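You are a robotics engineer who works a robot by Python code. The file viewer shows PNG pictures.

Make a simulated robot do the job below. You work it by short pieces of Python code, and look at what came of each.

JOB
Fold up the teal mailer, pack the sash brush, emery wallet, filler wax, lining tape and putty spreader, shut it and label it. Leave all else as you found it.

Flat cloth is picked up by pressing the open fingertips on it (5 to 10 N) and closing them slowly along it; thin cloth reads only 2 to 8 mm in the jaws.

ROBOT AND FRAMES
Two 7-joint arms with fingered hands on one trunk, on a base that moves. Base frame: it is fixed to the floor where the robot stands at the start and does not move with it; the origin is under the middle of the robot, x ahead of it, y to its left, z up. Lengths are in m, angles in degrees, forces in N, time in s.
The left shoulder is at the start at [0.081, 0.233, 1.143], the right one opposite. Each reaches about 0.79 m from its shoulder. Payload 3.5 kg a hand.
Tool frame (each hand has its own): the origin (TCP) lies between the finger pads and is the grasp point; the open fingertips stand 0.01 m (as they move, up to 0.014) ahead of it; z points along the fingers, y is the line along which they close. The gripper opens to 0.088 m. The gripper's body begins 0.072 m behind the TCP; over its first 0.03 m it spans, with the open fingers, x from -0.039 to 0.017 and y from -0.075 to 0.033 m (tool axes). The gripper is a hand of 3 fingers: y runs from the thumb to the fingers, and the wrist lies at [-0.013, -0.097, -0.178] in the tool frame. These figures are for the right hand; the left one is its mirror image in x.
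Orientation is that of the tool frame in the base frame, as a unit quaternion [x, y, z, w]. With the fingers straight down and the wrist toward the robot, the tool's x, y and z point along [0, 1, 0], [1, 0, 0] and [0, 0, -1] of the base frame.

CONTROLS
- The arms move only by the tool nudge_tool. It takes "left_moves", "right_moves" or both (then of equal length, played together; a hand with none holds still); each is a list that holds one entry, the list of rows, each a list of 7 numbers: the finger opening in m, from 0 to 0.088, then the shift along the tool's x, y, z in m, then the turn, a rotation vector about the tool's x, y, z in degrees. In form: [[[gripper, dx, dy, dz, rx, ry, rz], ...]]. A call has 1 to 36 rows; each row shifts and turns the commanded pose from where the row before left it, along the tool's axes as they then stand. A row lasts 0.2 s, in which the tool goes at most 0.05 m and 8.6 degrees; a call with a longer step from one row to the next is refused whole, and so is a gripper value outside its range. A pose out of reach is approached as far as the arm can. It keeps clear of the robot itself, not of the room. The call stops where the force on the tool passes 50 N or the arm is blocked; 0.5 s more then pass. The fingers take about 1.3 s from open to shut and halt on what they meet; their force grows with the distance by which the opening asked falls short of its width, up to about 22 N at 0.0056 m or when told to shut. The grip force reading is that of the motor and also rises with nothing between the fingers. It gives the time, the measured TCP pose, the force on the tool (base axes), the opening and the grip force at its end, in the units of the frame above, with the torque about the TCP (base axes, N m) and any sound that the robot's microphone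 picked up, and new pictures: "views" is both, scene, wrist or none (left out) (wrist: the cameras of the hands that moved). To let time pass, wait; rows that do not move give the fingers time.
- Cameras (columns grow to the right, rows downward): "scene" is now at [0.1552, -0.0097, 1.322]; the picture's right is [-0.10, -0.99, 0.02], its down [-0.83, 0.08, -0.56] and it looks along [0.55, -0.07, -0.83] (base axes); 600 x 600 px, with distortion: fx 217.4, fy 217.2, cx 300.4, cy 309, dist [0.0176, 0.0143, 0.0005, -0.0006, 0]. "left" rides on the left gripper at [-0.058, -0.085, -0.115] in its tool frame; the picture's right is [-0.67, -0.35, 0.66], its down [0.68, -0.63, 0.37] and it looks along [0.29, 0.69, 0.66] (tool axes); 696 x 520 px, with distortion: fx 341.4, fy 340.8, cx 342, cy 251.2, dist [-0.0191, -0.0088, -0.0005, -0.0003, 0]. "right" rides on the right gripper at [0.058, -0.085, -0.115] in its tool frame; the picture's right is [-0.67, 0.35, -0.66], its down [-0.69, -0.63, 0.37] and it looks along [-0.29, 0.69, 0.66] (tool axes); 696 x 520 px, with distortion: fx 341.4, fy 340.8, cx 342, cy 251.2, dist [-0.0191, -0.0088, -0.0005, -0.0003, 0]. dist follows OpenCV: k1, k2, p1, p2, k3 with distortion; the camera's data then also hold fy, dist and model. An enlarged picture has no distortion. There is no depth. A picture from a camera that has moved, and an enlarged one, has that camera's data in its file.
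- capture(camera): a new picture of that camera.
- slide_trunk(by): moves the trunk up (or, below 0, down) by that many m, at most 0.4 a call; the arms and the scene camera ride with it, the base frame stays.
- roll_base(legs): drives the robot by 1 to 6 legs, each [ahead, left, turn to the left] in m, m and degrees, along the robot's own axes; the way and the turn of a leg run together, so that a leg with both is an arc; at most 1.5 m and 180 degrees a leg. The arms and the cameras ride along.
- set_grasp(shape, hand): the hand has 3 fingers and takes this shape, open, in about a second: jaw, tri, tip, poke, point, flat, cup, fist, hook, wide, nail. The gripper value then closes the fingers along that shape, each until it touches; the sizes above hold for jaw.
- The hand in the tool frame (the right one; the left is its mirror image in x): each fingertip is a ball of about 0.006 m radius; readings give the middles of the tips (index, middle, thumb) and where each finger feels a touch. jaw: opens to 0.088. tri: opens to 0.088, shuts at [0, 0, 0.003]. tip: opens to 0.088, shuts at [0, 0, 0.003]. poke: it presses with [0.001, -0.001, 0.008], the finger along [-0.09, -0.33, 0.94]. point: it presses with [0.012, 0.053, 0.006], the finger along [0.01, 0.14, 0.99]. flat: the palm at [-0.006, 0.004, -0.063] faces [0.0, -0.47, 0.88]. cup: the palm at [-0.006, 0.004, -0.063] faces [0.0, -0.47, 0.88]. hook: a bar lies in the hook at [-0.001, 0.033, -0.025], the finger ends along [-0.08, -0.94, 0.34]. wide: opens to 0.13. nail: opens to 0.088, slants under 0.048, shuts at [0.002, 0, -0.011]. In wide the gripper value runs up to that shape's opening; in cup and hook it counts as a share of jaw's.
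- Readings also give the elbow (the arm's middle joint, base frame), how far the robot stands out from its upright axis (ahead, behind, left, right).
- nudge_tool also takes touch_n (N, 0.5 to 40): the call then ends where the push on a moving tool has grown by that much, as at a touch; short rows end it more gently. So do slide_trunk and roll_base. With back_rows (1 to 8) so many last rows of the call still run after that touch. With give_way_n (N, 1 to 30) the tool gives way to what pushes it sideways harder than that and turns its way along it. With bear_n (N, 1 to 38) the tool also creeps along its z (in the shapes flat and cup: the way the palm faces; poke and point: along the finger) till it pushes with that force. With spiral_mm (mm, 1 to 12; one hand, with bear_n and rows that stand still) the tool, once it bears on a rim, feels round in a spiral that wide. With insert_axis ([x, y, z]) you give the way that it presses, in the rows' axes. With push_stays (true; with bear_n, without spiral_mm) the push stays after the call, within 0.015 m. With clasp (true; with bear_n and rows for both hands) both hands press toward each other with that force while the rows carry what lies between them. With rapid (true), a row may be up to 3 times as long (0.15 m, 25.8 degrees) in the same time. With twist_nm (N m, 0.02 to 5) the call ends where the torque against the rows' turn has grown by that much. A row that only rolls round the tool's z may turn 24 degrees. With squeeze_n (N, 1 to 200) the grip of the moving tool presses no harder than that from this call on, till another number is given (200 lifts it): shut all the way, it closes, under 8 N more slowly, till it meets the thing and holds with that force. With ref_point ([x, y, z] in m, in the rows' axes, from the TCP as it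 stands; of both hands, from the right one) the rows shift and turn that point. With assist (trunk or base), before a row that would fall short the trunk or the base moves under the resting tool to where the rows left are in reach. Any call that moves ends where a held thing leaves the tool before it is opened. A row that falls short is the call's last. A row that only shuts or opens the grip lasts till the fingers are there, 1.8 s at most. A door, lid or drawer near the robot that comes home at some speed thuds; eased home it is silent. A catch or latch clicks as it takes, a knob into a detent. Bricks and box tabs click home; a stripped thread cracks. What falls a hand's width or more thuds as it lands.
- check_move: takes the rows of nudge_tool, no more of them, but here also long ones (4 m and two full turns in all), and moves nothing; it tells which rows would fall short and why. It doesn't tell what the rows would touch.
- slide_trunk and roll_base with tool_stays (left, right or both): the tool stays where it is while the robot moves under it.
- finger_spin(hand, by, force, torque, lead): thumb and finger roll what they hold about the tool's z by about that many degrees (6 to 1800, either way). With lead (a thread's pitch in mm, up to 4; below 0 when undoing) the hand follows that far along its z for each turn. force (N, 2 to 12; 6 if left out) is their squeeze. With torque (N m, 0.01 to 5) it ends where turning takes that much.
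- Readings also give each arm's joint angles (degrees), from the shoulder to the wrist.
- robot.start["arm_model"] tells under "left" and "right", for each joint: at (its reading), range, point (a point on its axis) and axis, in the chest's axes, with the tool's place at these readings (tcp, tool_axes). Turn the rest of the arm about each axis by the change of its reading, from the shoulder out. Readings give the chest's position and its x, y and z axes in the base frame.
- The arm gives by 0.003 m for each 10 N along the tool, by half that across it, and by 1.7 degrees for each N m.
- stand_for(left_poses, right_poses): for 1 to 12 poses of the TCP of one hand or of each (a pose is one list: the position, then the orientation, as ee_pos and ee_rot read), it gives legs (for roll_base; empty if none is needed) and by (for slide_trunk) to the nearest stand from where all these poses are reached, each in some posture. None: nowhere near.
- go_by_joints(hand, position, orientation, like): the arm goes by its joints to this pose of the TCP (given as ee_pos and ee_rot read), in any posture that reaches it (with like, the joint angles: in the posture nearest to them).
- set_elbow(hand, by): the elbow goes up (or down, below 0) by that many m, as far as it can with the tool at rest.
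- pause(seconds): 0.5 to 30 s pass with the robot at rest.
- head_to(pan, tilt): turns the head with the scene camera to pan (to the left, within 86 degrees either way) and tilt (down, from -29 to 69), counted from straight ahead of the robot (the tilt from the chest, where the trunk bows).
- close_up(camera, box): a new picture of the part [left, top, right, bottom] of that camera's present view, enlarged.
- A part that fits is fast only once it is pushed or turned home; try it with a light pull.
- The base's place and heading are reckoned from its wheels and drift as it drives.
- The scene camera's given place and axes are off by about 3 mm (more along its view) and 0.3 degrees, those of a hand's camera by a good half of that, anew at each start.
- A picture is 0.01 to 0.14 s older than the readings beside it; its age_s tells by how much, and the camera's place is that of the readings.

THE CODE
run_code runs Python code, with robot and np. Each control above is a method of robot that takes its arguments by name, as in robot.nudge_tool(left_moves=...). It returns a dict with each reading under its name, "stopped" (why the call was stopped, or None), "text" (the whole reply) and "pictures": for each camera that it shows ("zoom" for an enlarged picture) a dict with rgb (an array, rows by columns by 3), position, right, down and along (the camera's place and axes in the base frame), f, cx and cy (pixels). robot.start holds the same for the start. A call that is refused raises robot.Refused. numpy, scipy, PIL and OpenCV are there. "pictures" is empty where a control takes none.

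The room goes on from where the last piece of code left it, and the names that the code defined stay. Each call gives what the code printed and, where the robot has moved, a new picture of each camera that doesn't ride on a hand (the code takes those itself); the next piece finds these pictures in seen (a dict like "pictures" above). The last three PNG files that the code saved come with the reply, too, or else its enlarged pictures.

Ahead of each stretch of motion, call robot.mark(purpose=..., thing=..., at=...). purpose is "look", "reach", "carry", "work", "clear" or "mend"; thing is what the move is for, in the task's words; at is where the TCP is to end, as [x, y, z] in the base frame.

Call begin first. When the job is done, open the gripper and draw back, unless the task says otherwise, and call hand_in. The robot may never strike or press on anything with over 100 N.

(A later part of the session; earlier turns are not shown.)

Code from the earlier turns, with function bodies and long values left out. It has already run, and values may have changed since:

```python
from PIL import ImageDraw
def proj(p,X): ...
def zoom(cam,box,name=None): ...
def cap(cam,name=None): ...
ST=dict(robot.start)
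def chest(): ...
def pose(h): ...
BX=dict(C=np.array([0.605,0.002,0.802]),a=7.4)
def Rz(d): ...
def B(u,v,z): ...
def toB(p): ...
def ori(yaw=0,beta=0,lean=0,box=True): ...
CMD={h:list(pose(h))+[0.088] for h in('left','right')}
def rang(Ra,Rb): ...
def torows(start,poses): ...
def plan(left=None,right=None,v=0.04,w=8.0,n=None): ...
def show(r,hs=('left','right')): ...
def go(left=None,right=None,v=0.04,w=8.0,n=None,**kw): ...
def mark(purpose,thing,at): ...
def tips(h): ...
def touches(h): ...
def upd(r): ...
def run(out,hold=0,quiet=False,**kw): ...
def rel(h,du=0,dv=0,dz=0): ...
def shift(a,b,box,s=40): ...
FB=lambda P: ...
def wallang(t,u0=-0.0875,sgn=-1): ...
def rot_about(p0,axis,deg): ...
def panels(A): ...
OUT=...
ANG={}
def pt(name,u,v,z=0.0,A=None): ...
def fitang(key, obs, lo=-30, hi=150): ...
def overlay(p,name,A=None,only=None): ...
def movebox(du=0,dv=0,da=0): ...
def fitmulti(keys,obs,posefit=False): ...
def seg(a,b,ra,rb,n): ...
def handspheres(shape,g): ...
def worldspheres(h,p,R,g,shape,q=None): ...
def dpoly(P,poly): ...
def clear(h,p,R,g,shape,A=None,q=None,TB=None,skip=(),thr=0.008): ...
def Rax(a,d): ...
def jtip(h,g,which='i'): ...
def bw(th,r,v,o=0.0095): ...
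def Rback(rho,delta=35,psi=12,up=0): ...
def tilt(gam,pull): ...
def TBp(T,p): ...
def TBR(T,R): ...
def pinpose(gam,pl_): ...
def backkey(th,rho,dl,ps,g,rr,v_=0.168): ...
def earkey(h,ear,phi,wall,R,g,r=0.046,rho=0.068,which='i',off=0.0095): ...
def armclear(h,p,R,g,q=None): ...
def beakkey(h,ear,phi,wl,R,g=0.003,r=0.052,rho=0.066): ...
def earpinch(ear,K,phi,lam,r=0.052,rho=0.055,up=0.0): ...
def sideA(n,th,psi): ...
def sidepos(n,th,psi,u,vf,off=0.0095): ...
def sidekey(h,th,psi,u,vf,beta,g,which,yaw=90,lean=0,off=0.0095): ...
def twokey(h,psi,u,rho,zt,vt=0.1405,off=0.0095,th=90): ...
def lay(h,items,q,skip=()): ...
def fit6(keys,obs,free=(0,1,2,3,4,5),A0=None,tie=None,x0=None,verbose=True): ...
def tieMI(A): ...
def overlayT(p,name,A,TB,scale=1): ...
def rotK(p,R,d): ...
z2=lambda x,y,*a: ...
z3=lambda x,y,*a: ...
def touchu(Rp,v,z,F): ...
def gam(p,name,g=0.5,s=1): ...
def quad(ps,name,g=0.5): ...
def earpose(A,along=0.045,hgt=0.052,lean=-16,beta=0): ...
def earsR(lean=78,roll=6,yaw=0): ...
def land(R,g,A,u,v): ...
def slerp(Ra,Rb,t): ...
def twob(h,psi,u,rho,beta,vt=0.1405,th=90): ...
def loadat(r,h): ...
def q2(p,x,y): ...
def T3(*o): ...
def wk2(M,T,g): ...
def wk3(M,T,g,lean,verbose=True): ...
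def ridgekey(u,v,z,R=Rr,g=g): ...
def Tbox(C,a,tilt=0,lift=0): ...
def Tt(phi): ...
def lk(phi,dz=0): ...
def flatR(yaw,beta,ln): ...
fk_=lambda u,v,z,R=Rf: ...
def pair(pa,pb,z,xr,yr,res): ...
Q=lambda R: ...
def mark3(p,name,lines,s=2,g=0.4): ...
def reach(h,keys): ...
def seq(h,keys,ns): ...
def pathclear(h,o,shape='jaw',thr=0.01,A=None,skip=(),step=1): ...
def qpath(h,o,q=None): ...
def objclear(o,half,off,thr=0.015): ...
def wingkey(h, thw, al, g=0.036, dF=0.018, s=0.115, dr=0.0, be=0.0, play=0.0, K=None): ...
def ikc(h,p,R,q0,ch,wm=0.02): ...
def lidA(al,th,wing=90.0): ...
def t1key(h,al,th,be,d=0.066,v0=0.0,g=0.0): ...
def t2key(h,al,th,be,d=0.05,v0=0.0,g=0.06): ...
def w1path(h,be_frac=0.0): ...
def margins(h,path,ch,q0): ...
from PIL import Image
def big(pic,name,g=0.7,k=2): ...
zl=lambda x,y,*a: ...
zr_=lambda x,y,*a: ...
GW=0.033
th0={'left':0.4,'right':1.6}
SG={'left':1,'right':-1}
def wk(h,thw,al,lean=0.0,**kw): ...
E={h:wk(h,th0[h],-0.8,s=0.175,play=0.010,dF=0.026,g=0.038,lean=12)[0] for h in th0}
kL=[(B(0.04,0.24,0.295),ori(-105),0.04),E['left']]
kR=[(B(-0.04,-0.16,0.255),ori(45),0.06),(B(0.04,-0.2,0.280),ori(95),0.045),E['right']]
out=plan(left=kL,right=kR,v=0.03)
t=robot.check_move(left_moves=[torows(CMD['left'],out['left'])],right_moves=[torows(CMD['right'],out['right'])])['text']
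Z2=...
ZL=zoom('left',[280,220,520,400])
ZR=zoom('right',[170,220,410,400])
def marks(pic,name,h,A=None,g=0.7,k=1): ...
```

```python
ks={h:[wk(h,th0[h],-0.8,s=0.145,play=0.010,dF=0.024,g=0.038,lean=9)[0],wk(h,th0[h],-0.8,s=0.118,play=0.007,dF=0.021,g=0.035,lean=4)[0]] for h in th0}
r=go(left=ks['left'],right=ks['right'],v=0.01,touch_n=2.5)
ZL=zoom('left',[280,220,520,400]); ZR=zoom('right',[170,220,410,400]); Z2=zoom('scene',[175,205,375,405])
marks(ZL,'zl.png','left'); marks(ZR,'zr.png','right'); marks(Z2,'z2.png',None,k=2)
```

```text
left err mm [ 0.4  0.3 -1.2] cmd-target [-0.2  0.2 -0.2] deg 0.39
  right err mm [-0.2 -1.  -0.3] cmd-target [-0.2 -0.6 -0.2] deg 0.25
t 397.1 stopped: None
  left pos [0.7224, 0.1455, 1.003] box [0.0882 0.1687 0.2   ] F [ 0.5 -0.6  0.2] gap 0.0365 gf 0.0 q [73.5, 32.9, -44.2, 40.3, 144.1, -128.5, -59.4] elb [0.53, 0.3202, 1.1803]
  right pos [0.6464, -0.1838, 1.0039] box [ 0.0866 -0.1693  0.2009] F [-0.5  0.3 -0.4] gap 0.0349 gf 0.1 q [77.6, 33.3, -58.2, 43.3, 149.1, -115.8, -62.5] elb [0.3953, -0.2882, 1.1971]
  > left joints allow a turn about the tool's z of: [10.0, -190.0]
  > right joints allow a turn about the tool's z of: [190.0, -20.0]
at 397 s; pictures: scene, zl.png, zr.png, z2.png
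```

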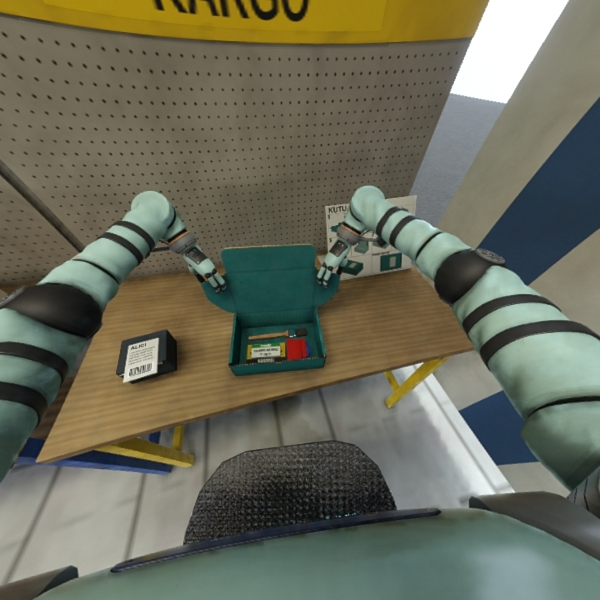

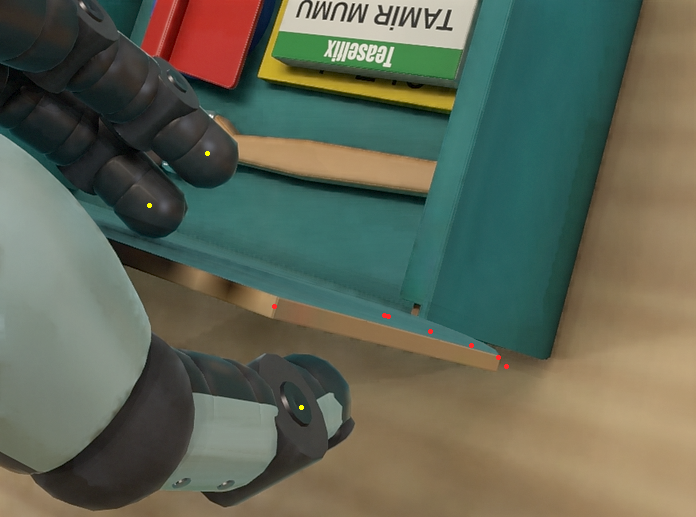

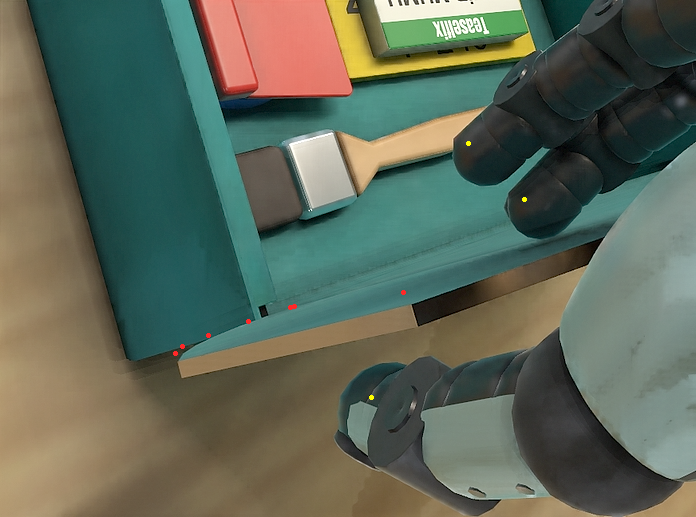

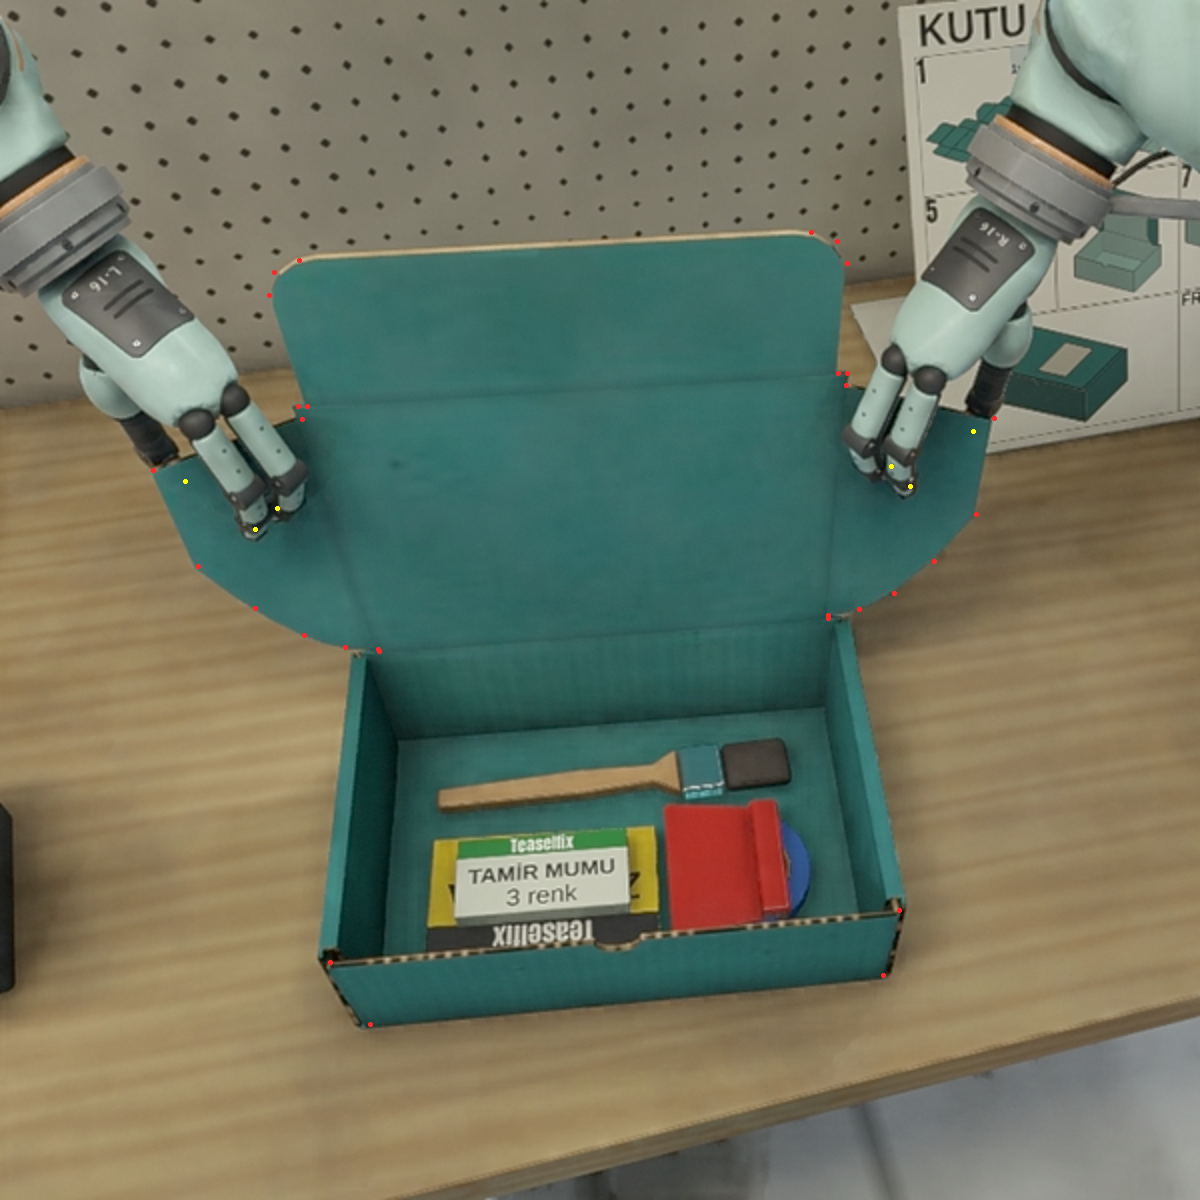

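```python
GW=0.035
def rollrows(ths,al,**kw):
    return {h:[wk(h,t,a_,**kw)[0] for t,a_ in zip(ths,np.broadcast_to(al,len(ths)))] for h in('left','right')}
o={h:[wk(h,3,-0.8,s=0.116,play=0.002,dF=0.019,lean=3)[0]] for h in th0}
o2=rollrows([8,14,20,26,32,38,44,50,56],-0.5,dF=0.019,lean=2,s=0.115)
o={h:o[h]+o2[h] for h in o}
for h in o:
    rw=np.array(torows(CMD[h],o[h])); print(np.linalg.norm(rw[:,4:],axis=1).round(1))
mark('work','teal mailer lid wings',wk('right',96,0)[0][0])
r=run(o)
ANG.update(WL=56,WR=56)
ZL=zoom('left',[200,150,600,450]); ZR=zoom('right',[100,150,500,450]); Z2=zoom('scene',[175,205,375,405])
marks(ZL,'zl.png','left'); marks(ZR,'zr.png','right'); marks(Z2,'z2.png',None,k=2)
```

```text
[9.  7.5 6.  6.  6.  6.  6.  6.  6.  6. ]
[7.8 7.5 6.  6.  6.  6.  6.  6.  6.  6. ]
Traceback (most recent call last):
  File "code277", line 11, in <module>
    r=run(o)
  File "code25", line 10, in run
    r=upd(robot.nudge_tool(**args,**kw))
          ~~~~~~~~~~~~~~~~^^^^^^^^^^^^^
Refused: row 1 steps farther than a row can; nothing moved
at 397 s; pictures: scene
```

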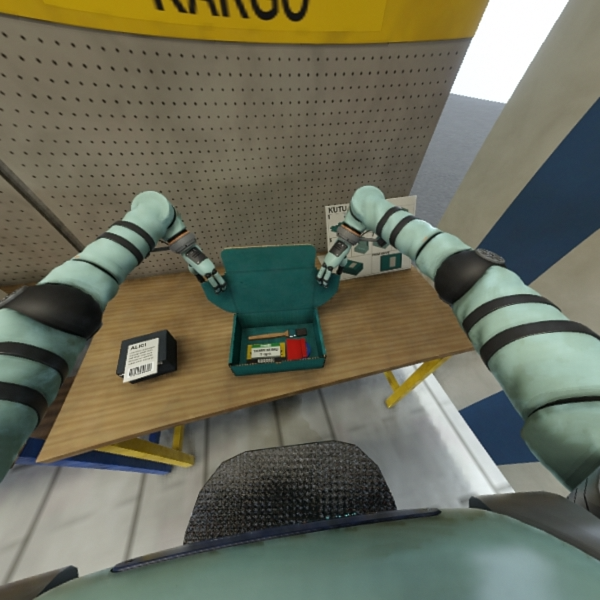

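```python
o={h:[wk(h,1.5,-0.8,s=0.116,play=0.003,dF=0.0195,lean=3)[0],wk(h,4,-0.8,s=0.115,play=0.0,dF=0.019,lean=2)[0]] for h in th0}
o2=rollrows([9,15,21,27,33,39,45,51,57],-0.5,dF=0.019,lean=2,s=0.115)
o={h:o[h]+o2[h] for h in o}
r=run(o)
ANG.update(WL=57,WR=57)
ZL=zoom('left',[200,150,600,450]); ZR=zoom('right',[100,150,500,450]); Z2=zoom('scene',[175,205,375,405])
marks(ZL,'zl.png','left'); marks(ZR,'zr.png','right'); marks(Z2,'z2.png',None,k=2)
```

```text
left err mm [-1.2  0.9 -0.1] cmd-target [-0.3  0.6  0.3] deg 0.61
  right err mm [-0.7 -0.5 -1.2] cmd-target [-0.3 -0.9 -0. ] deg 0.27
t 399.7 stopped: None
  left pos [0.6795, 0.1304, 1.001] box [0.0496 0.1445 0.198 ] F [-0.5  0.3  1.3] gap 0.0358 gf 0.0 q [55.5, 53.2, -43.7, 94.3, 103.8, -76.3, 3.4] elb [0.4816, 0.449, 1.1446]
  right pos [0.6164, -0.1512, 0.9999] box [ 0.0502 -0.1441  0.1969] F [-1.2 -1.3  0.4] gap 0.0342 gf 0.1 q [67.7, 54.8, -61.5, 94.8, 103.2, -63.1, 6.8] elb [0.3216, -0.383, 1.1919]
  > left_touch: [-, [0.0128, 0.0222, 0.0031], [-0.0048, -0.0221, 0.0029]]
  > right_touch: [-, [-0.0129, 0.0226, 0.0039], [0.0062, -0.0211, 0.002]]
  > left joints allow a turn about the tool's z of: [90.0, -110.0]
  > right joints allow a turn about the tool's z of: [110.0, -100.0]
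at 400 s; pictures: scene, zl.png, zr.png, z2.png
```

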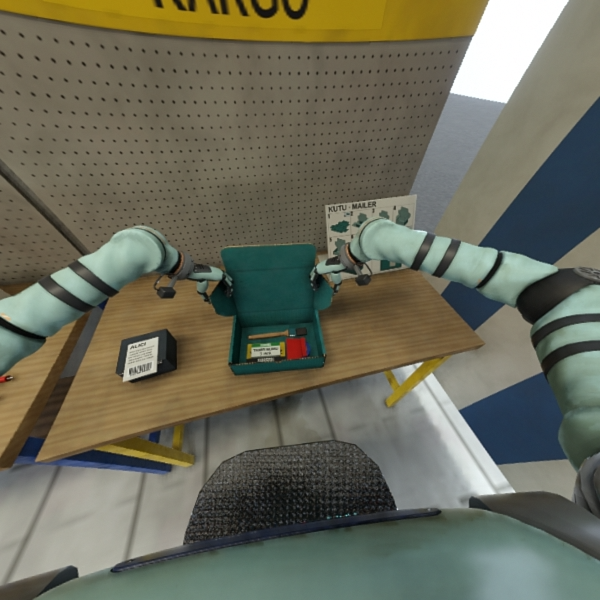

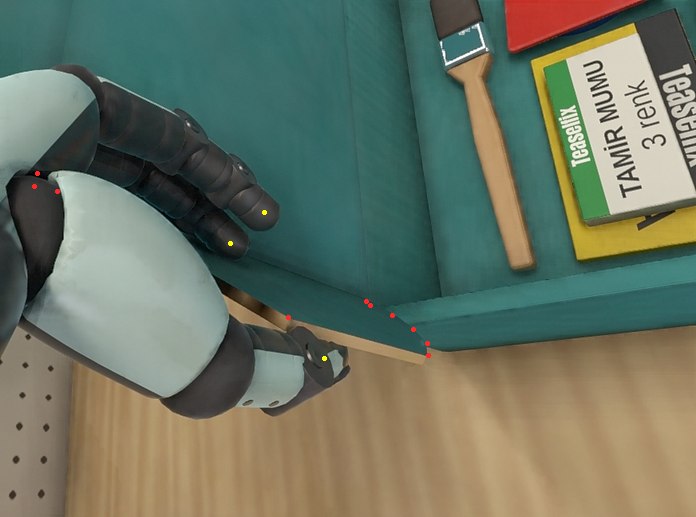

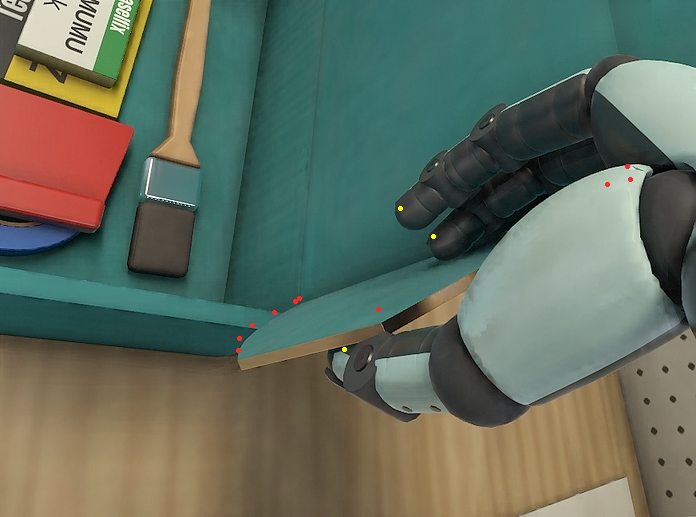

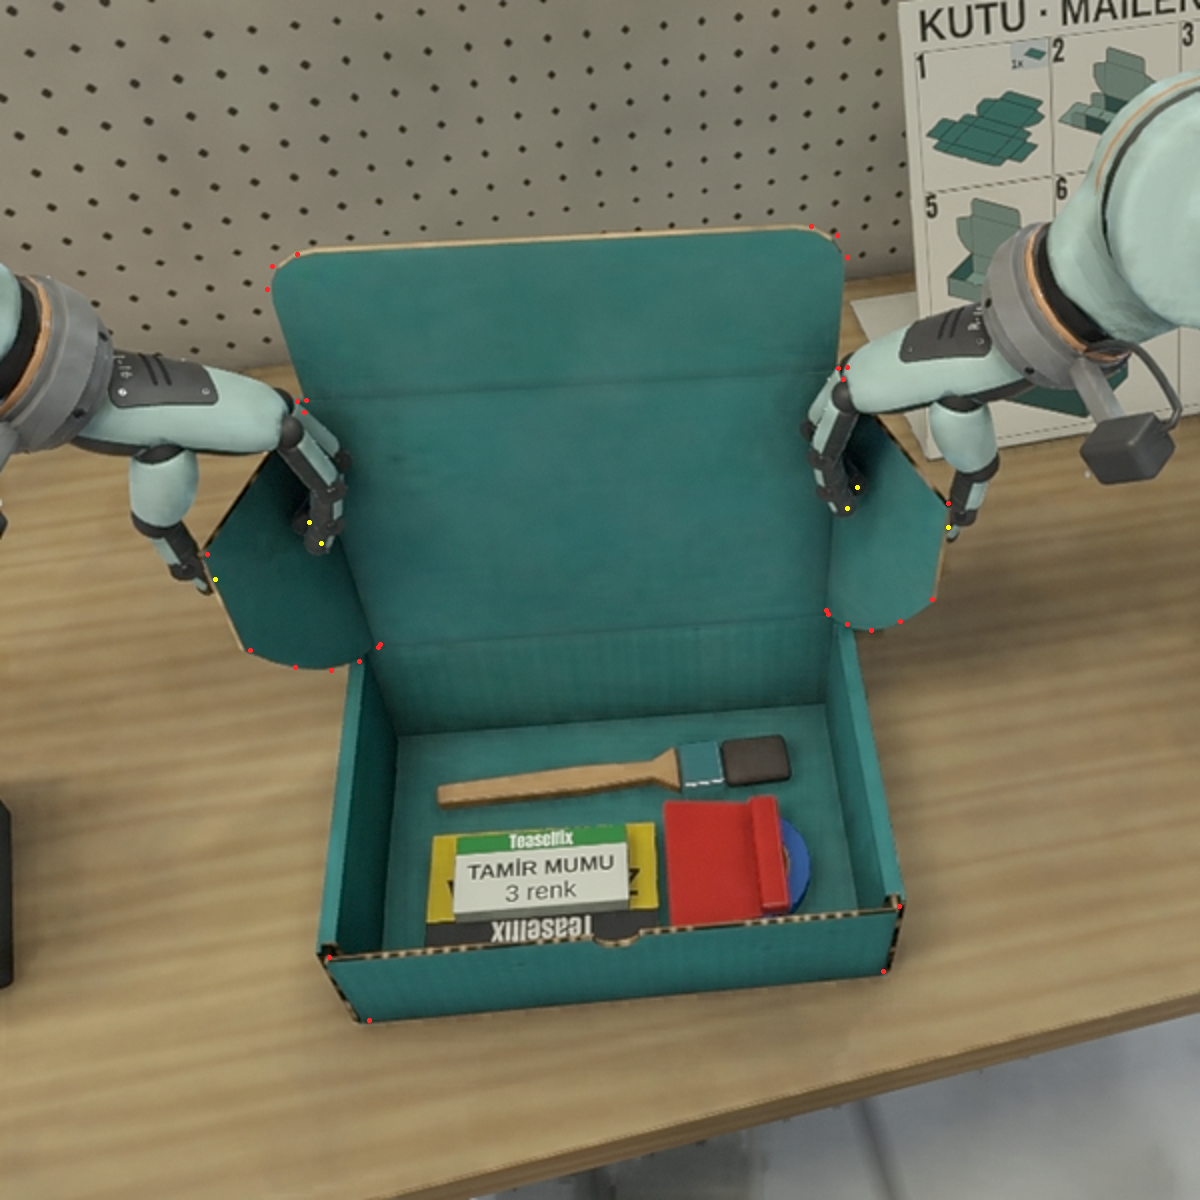

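```python
o=rollrows([63,69,75,81,87,92,96],0.0,dF=0.019,lean=2,s=0.115)
r=run(o)
ANG.update(WL=93,WR=93,lid=1.6)
ZL=zoom('left',[200,150,600,450]); ZR=zoom('right',[100,150,500,450]); Z2=zoom('scene',[175,205,375,405])
marks(ZL,'zl.png','left'); marks(ZR,'zr.png','right'); marks(Z2,'z2.png',None,k=2)
print(ST['left_wrist_torque'],ST['right_wrist_torque'])
```

```text
left err mm [-0.1  1.1  0.1] cmd-target [-0.1 -0.3  0.2] deg 0.54
  right err mm [0.6 0.2 1. ] cmd-target [0.1 0.3 0.4] deg 0.45
t 401.6 stopped: None
  left pos [0.6685, 0.1024, 1.0008] box [0.0451 0.1147 0.1978] F [-1.6 -0.4 -0.1] gap 0.0346 gf 0.1 q [59.1, 50.8, -51.6, 107.5, 74.8, -85.6, 67.2] elb [0.4943, 0.428, 1.1476]
  right pos [0.6188, -0.1203, 1.0017] box [ 0.0457 -0.1134  0.1987] F [ 0.6 -1.4 -0.2] gap 0.0351 gf 0.2 q [72.9, 50.2, -68.5, 105.9, 73.7, -77.9, 77.1] elb [0.3413, -0.3626, 1.1987]
  > left_touch: [-, [0.0116, 0.0507, -0.0282], [-0.0036, -0.0221, 0.0029]]
  > right_touch: [-, [-0.0139, 0.0234, 0.0036], [0.0043, -0.0202, 0.0031]]
  > left joints allow a turn about the tool's z of: [130.0, -70.0]
  > right joints allow a turn about the tool's z of: [70.0, -140.0]
[0.0, 0.0, -0.15] [-0.02, 0.0, 0.03]
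at 402 s; pictures: scene, zl.png, zr.png, z2.png
```

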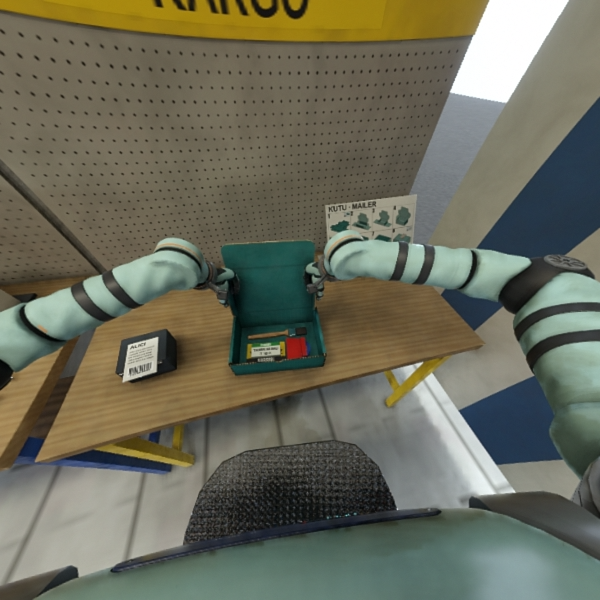

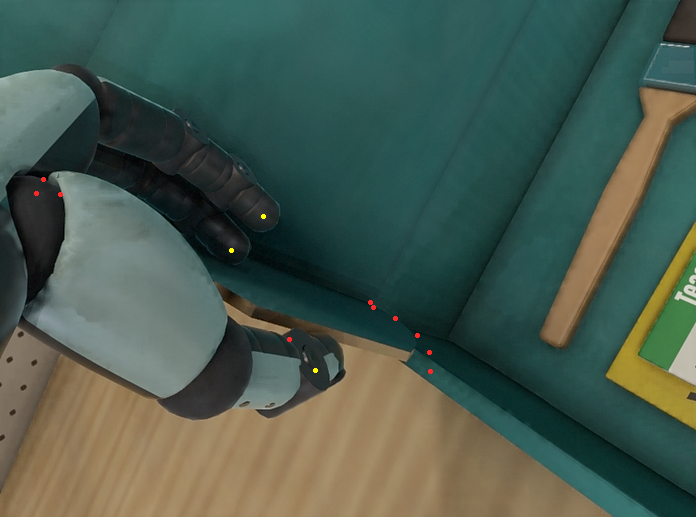

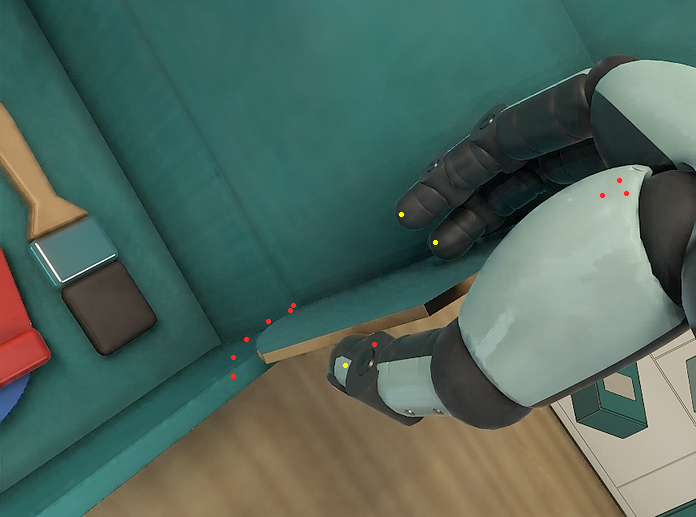

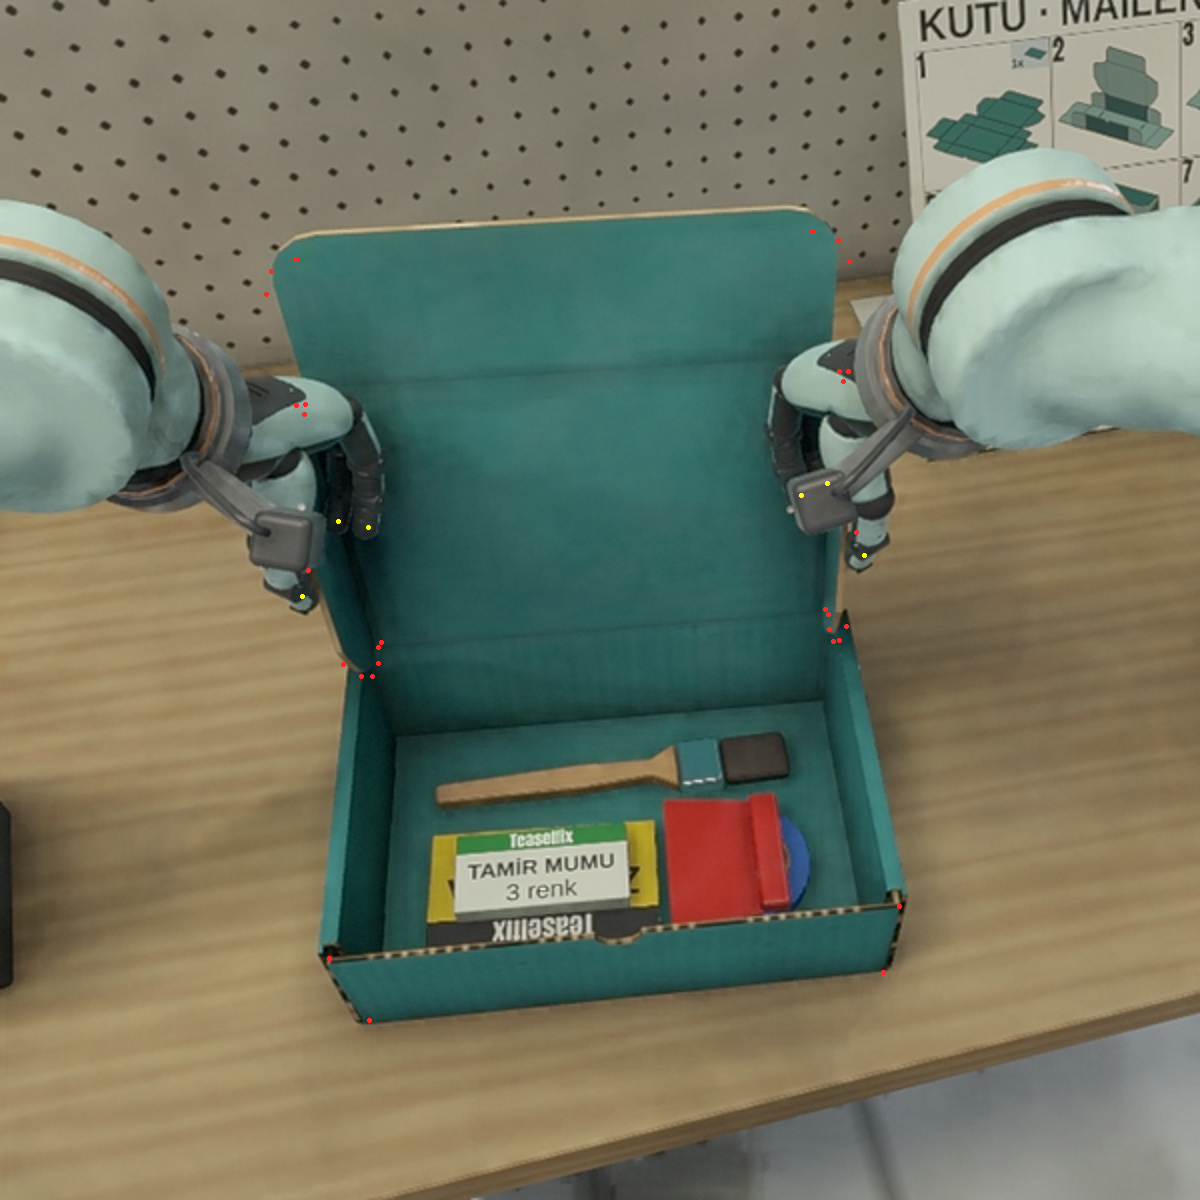

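```python
ZL=zoom('left',[290,280,470,410]); ZR=zoom('right',[230,280,410,410])
marks(ZL,'zl.png','left',k=2); marks(ZR,'zr.png','right',k=2)
print(ST['left_fingertips'],ST['right_fingertips'])
```

```text
[[-0.0053, 0.0239, 0.0034], [0.0096, 0.0233, 0.0039], [0.0014, -0.0242, 0.0021]] [[0.0052, 0.024, 0.0039], [-0.0088, 0.0245, 0.003], [-0.0003, -0.0244, 0.0021]]
at 402 s; pictures: zl.png, zr.png
```

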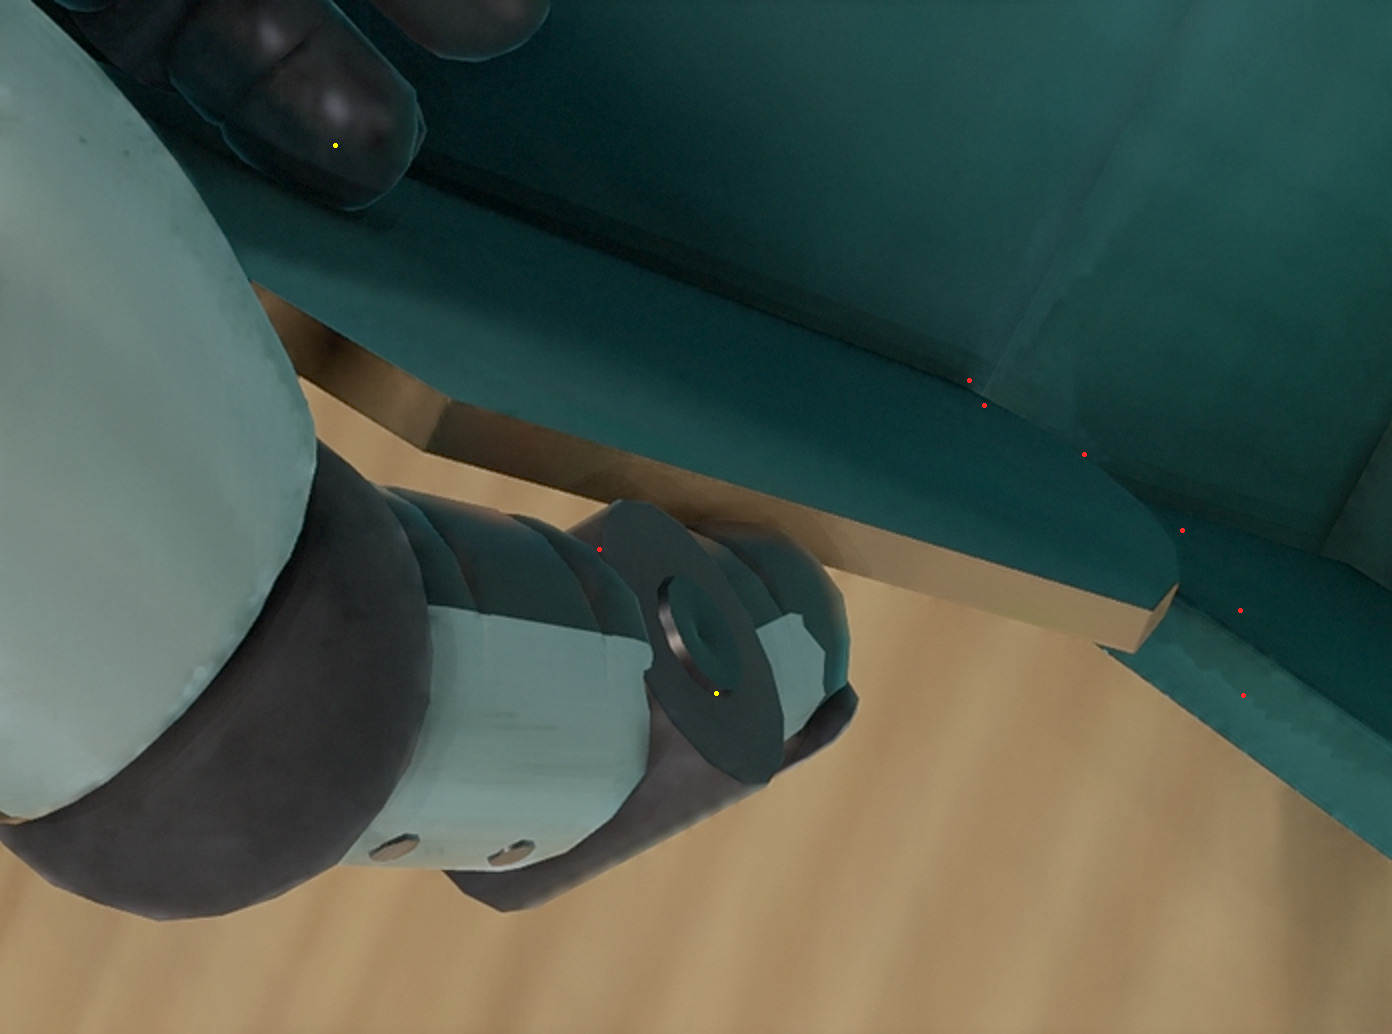

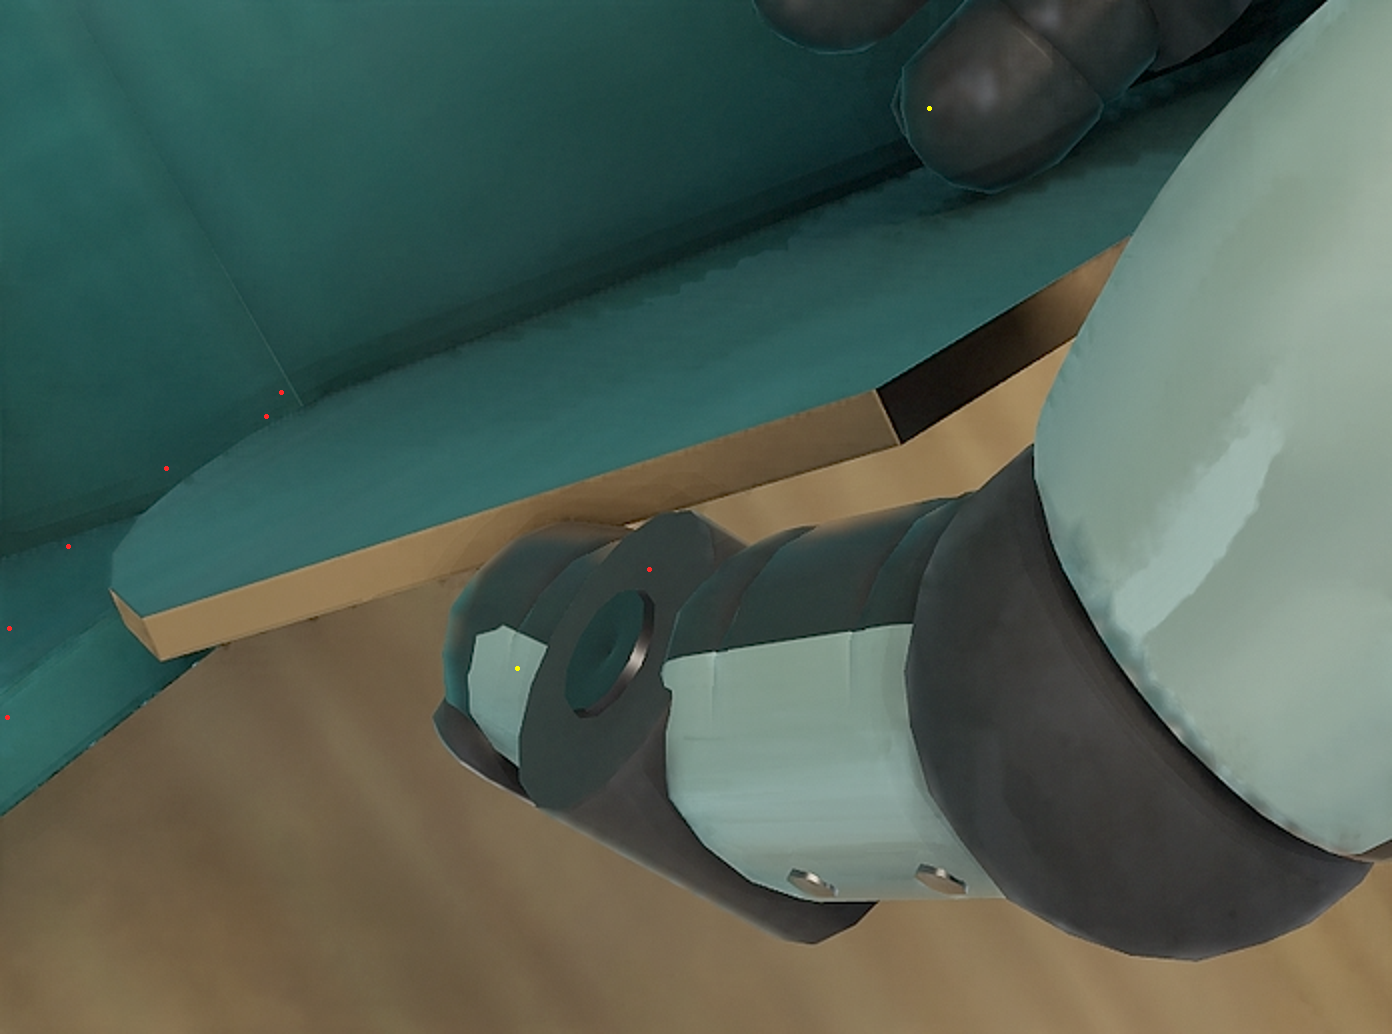

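```python
oS=[z2(304,236,'tuck',0.414,0.102),z2(800,209,'tuck',0.414,-0.102),z2(329,960,'F',-0.168,0.130),z2(898,906,'F',-0.168,-0.130),z2(398,737,'base',0.086,0.125,0),z2(823,702,'base',0.086,-0.125,0)]
oL=[zl(450,400,'WL',0.307,0.194),zl(426,451,'WL',0.307,0.194,-0.003),zl(1153,610,'WL',0.243,0.194),zl(1133,653,'WL',0.243,0.194,-0.003)]
oR=[zr_(876+-14,390-14,'WR',0.307,-0.194),zr_(901-14,443-14,'WR',0.307,-0.194,-0.003),zr_(143-14,617-14,'WR',0.243,-0.194),zr_(160-14,661-14,'WR',0.243,-0.194,-0.003)]
A_,TB_=fit6(['lid','WL','WR','tuck'],oS+oL+oR,free=(0,1,5))
def onpanel(n,P,A=None,TB=None):
    T=panels(A or ANG)[n]; Pb=toB(P)
    if TB is not None: Pb=(Pb-TB[:3,3])@TB[:3,:3]
    return (Pb-T[:3,3])@T[:3,:3]
for h,n in(('left','WL'),('right','WR')):
    print(h,[ (onpanel(n,t,A_,TB_)-[0.168,SG[h]*0.122,0]).round(4) for t in tips(h)])
    print('   touches',[ (onpanel(n,B(*t),A_,TB_)-[0.168,SG[h]*0.122,0]).round(4) for t in touches(h)])
```

```text
{'lid': -2.8, 'WL': 95.3, 'WR': 94.0, 'tuck': 4.2} pose mm/deg [-0.4  0.6  0.   0.   0.   0.6] 
res [[-3.4, 0.2], [1.0, -0.8], [0.0, 0.4], [0.5, -1.0], [0.2, 0.2], [0.5, -1.1], [-1.4, -0.8], [-1.5, -0.4], [0.2, 0.1], [0.3, 0.2], [-0.6, -0.1], [-0.4, 0.1], [-0.8, 0.6], [-0.5, 0.5]]
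left [array([0.1127, 0.0337, 0.0177]), array([0.1131, 0.0273, 0.0042]), array([ 0.112 ,  0.0732, -0.0106])]
Traceback (most recent call last):
  File "code281", line 12, in <module>
    print('   touches',[ (onpanel(n,B(*t),A_,TB_)-[0.168,SG[h]*0.122,0]).round(4) for t in touches(h)])
                                    ~^^^^
TypeError: B() argument after * must be an iterable, not NoneType
at 402 s; pictures: none, as the robot has not moved
```

```python
for h,n in(('left','WL'),('right','WR')):
    print(h,[ (onpanel(n,t,A_,TB_)-[0.168,SG[h]*0.122,0]).round(4) for t in tips(h)])
    print('   touches',[ (onpanel(n,B(*t),A_,TB_)-[0.168,SG[h]*0.122,0]).round(4) for t in touches(h) if t is not None])
    p,R=pose(h)
    print('   knuckle on lid',onpanel('lid',p+R@np.array([0.0116*SG[h],0.0507,-0.0282]),A_,TB_).round(4))
```

```text
left [array([0.1127, 0.0337, 0.0177]), array([0.1131, 0.0273, 0.0042]), array([ 0.112 ,  0.0732, -0.0106])]
   touches [array([0.1466, 0.0045, 0.0162]), array([ 0.111 ,  0.0736, -0.0052])]
   knuckle on lid [0.3146 0.104  0.0014]
right [array([ 0.1133, -0.0342,  0.0168]), array([ 0.1149, -0.028 ,  0.0043]), array([ 0.1124, -0.076 , -0.0083])]
   touches [array([ 0.1146, -0.0269, -0.0008]), array([ 0.1114, -0.074 , -0.0024])]
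   knuckle on lid [ 0.3158 -0.1067  0.003 ]
at 402 s; pictures: none, as the robot has not moved
```

```python
def both(f): return {h:f(h) for h in('left','right')}
for h in('left','right'):
    k=wk(h,96,-4.4,dF=0.0275,lean=6.4,s=0.1135)[0]; print(toB(k[0])-toB(CMD[h][0]),rang(k[1],CMD[h][1]))
def f(h):
    K=[wk(h,96,-4,g=0.029,dF=0.031,lean=7,s=0.1135,play=-0.002)[0]]
    for al in(-1,3,7,11,15): K.append(wk(h,95.5,al,g=0.029,dF=0.031,lean=7,s=0.1135,play=-0.003,dr=0.001)[0])
    return K
o=both(f)
for h in o: print(np.array(torows(CMD[h],o[h])).round(4))
mark('work','teal mailer lid',wk('right',94,40)[0][0])
r=run(o)
ANG.update(WL=94,WR=94,lid=15+1.6)
ZL=zoom('left',[200,150,600,450]); ZR=zoom('right',[100,150,500,450]); Z2=zoom('scene',[175,205,375,405])
marks(ZL,'zl.png','left'); marks(ZR,'zr.png','right'); marks(Z2,'z2.png',None,k=2)
```

```text
[ 0.0008 -0.0012  0.0025] 6.538954760256832
[0.0008 0.0012 0.0025] 6.538954760256833
[[ 0.029  -0.0015 -0.0005 -0.0023  6.0411  2.9292  1.2608]
 [ 0.029  -0.0024 -0.0056  0.0042 -2.8168  1.1394 -1.2368]
 [ 0.029  -0.0034 -0.0072  0.0041 -3.6948  1.4535 -0.4852]
 [ 0.029  -0.0034 -0.0072  0.0041 -3.6948  1.4535 -0.4852]
 [ 0.029  -0.0034 -0.0072  0.0041 -3.6948  1.4535 -0.4852]
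 [ 0.029  -0.0034 -0.0072  0.0041 -3.6948  1.4535 -0.4852]]
[[ 0.029   0.0015 -0.0005 -0.0023  6.0411 -2.9292 -1.2608]
 [ 0.029   0.0024 -0.0056  0.0042 -2.8168 -1.1394  1.2368]
 [ 0.029   0.0034 -0.0072  0.0041 -3.6948 -1.4535  0.4852]
 [ 0.029   0.0034 -0.0072  0.0041 -3.6948 -1.4535  0.4852]
 [ 0.029   0.0034 -0.0072  0.0041 -3.6948 -1.4535  0.4852]
 [ 0.029   0.0034 -0.0072  0.0041 -3.6948 -1.4535  0.4852]]
  left err mm [35.6 -1.1 22.4] cmd-target [36.5 -0.6 21.3] deg 18.51
  right err mm [37.1  2.  22.8] cmd-target [37.5  0.6 21.4] deg 18.12
t 402.5 stopped: stopped in row 3 (right hand): the held thing left the tool; the commanded pose is now the measured one
  left pos [0.6657, 0.0999, 1.0028] box [0.0429 0.1117 0.1998] F [-0.5  0.2 -0.6] gap 0.0182 gf 17.5 q [63.1, 49.2, -54.0, 104.4, 80.5, -91.1, 67.2] elb [0.4993, 0.4162, 1.161]
  right pos [0.6182, -0.1175, 1.0032] box [ 0.0445 -0.1108  0.2002] F [0.7 0.2 0.4] gap 0.0202 gf 20.0 q [76.4, 48.0, -70.5, 102.7, 80.4, -82.7, 75.3] elb [0.3543, -0.3511, 1.2078]
  > left_touch: [[-0.0009, 0.0007, -0.0005], [0.0124, 0.0141, 0.0059], [-0.0023, -0.004, -0.0013]]
  > left joints allow a turn about the tool's z of: [120.0, -110.0]
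  > right joints allow a turn about the tool's z of: [110.0, -130.0]
  > stopped in row 3 (right hand): the held thing left the tool; the commanded pose is now the measured one
at 403 s; pictures: scene, zl.png, zr.png, z2.png
```

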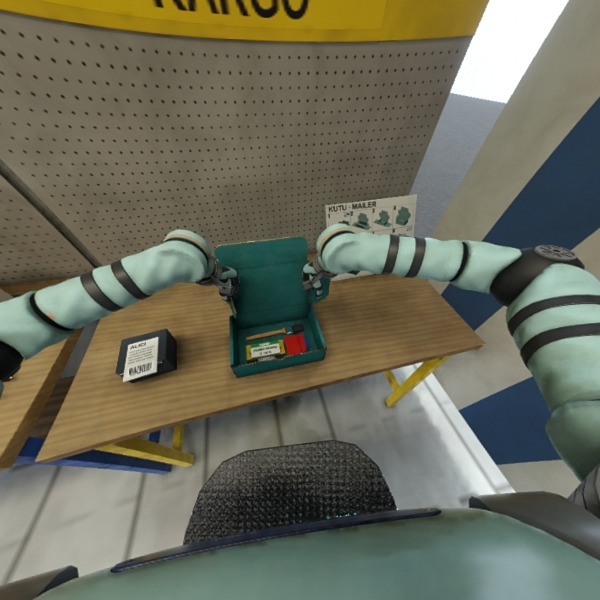

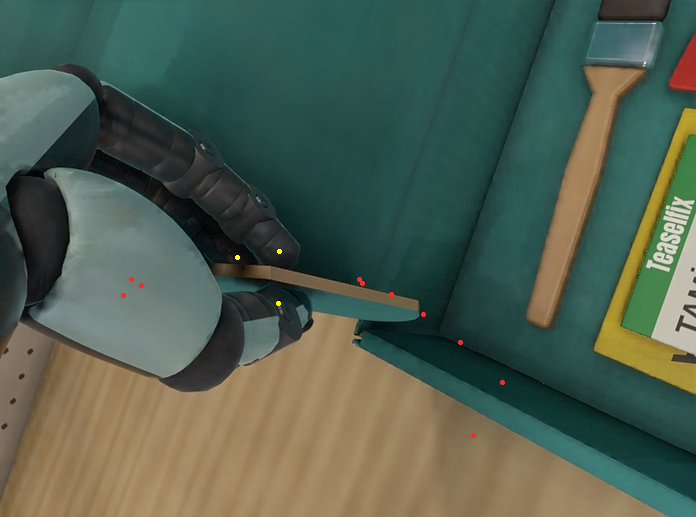

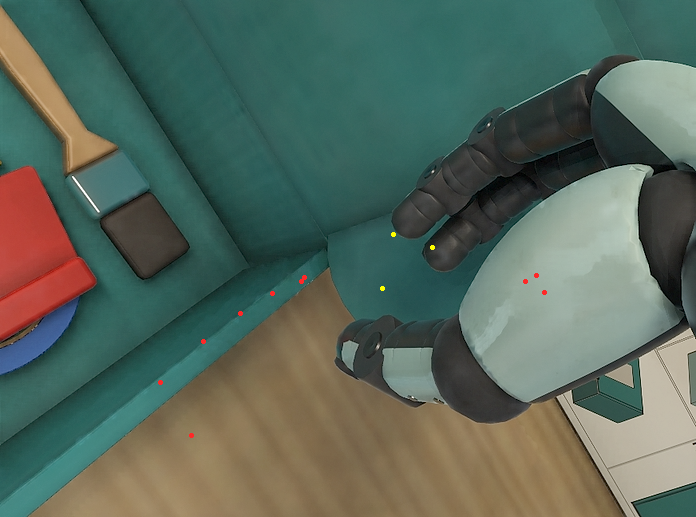

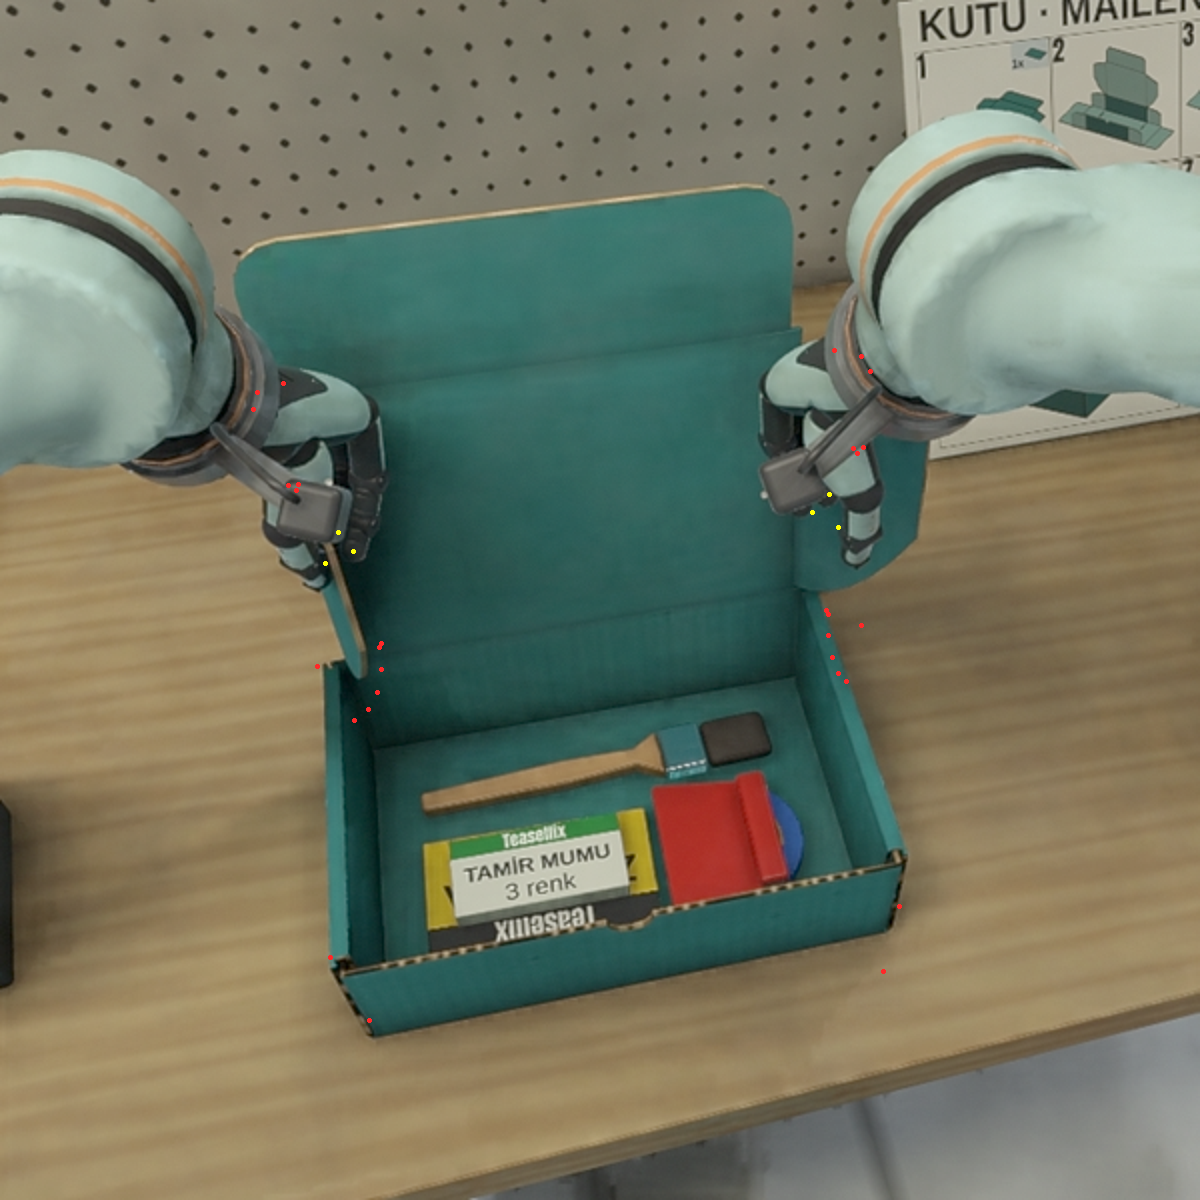

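```python
r=upd(robot.pause(seconds=0.5)); show(r)
print(ST['left_fingertips'],ST['right_fingertips'],ST['left_wrist_torque'])
ZL=zoom('left',[200,150,600,450]); ZR=zoom('right',[100,150,500,450]); Z2=zoom('scene',[175,205,375,405])
big(ZL,'zl.png'); big(ZR,'zr.png'); big(Z2,'z2.png')
```

```text
t 403.8 stopped: None
  left pos [0.6668, 0.1003, 1.0008] box [0.0439 0.1123 0.1978] F [-1.1 -0.5  0.5] gap 0.0154 gf 0.7 q [63.0, 49.3, -54.0, 104.6, 80.4, -91.2, 67.5] elb [0.4993, 0.4162, 1.161]
  right pos [0.618, -0.1173, 1.0033] box [ 0.0443 -0.1107  0.2003] F [0.5 0.3 0. ] gap 0.0278 gf 0.1 q [76.4, 48.0, -70.5, 102.7, 80.3, -82.6, 75.3] elb [0.3543, -0.3511, 1.2078]
  > left_mean force: [-0.44, 0.79, 0.66]
  > left_touch: [-, [0.0125, 0.0098, 0.0023], [-0.0031, -0.0099, 0.0025]]
  > right_mean force: [0.12, 0.04, -0.04]
[[-0.0049, 0.0128, 0.0025], [0.0091, 0.0133, 0.0033], [0.0011, -0.0146, 0.0017]] [[0.0046, 0.0201, 0.003], [-0.009, 0.0199, 0.0036], [0.0003, -0.0213, 0.0031]] [0.0, 0.04, -0.06]
at 404 s; pictures: scene, zl.png, zr.png, z2.png
```

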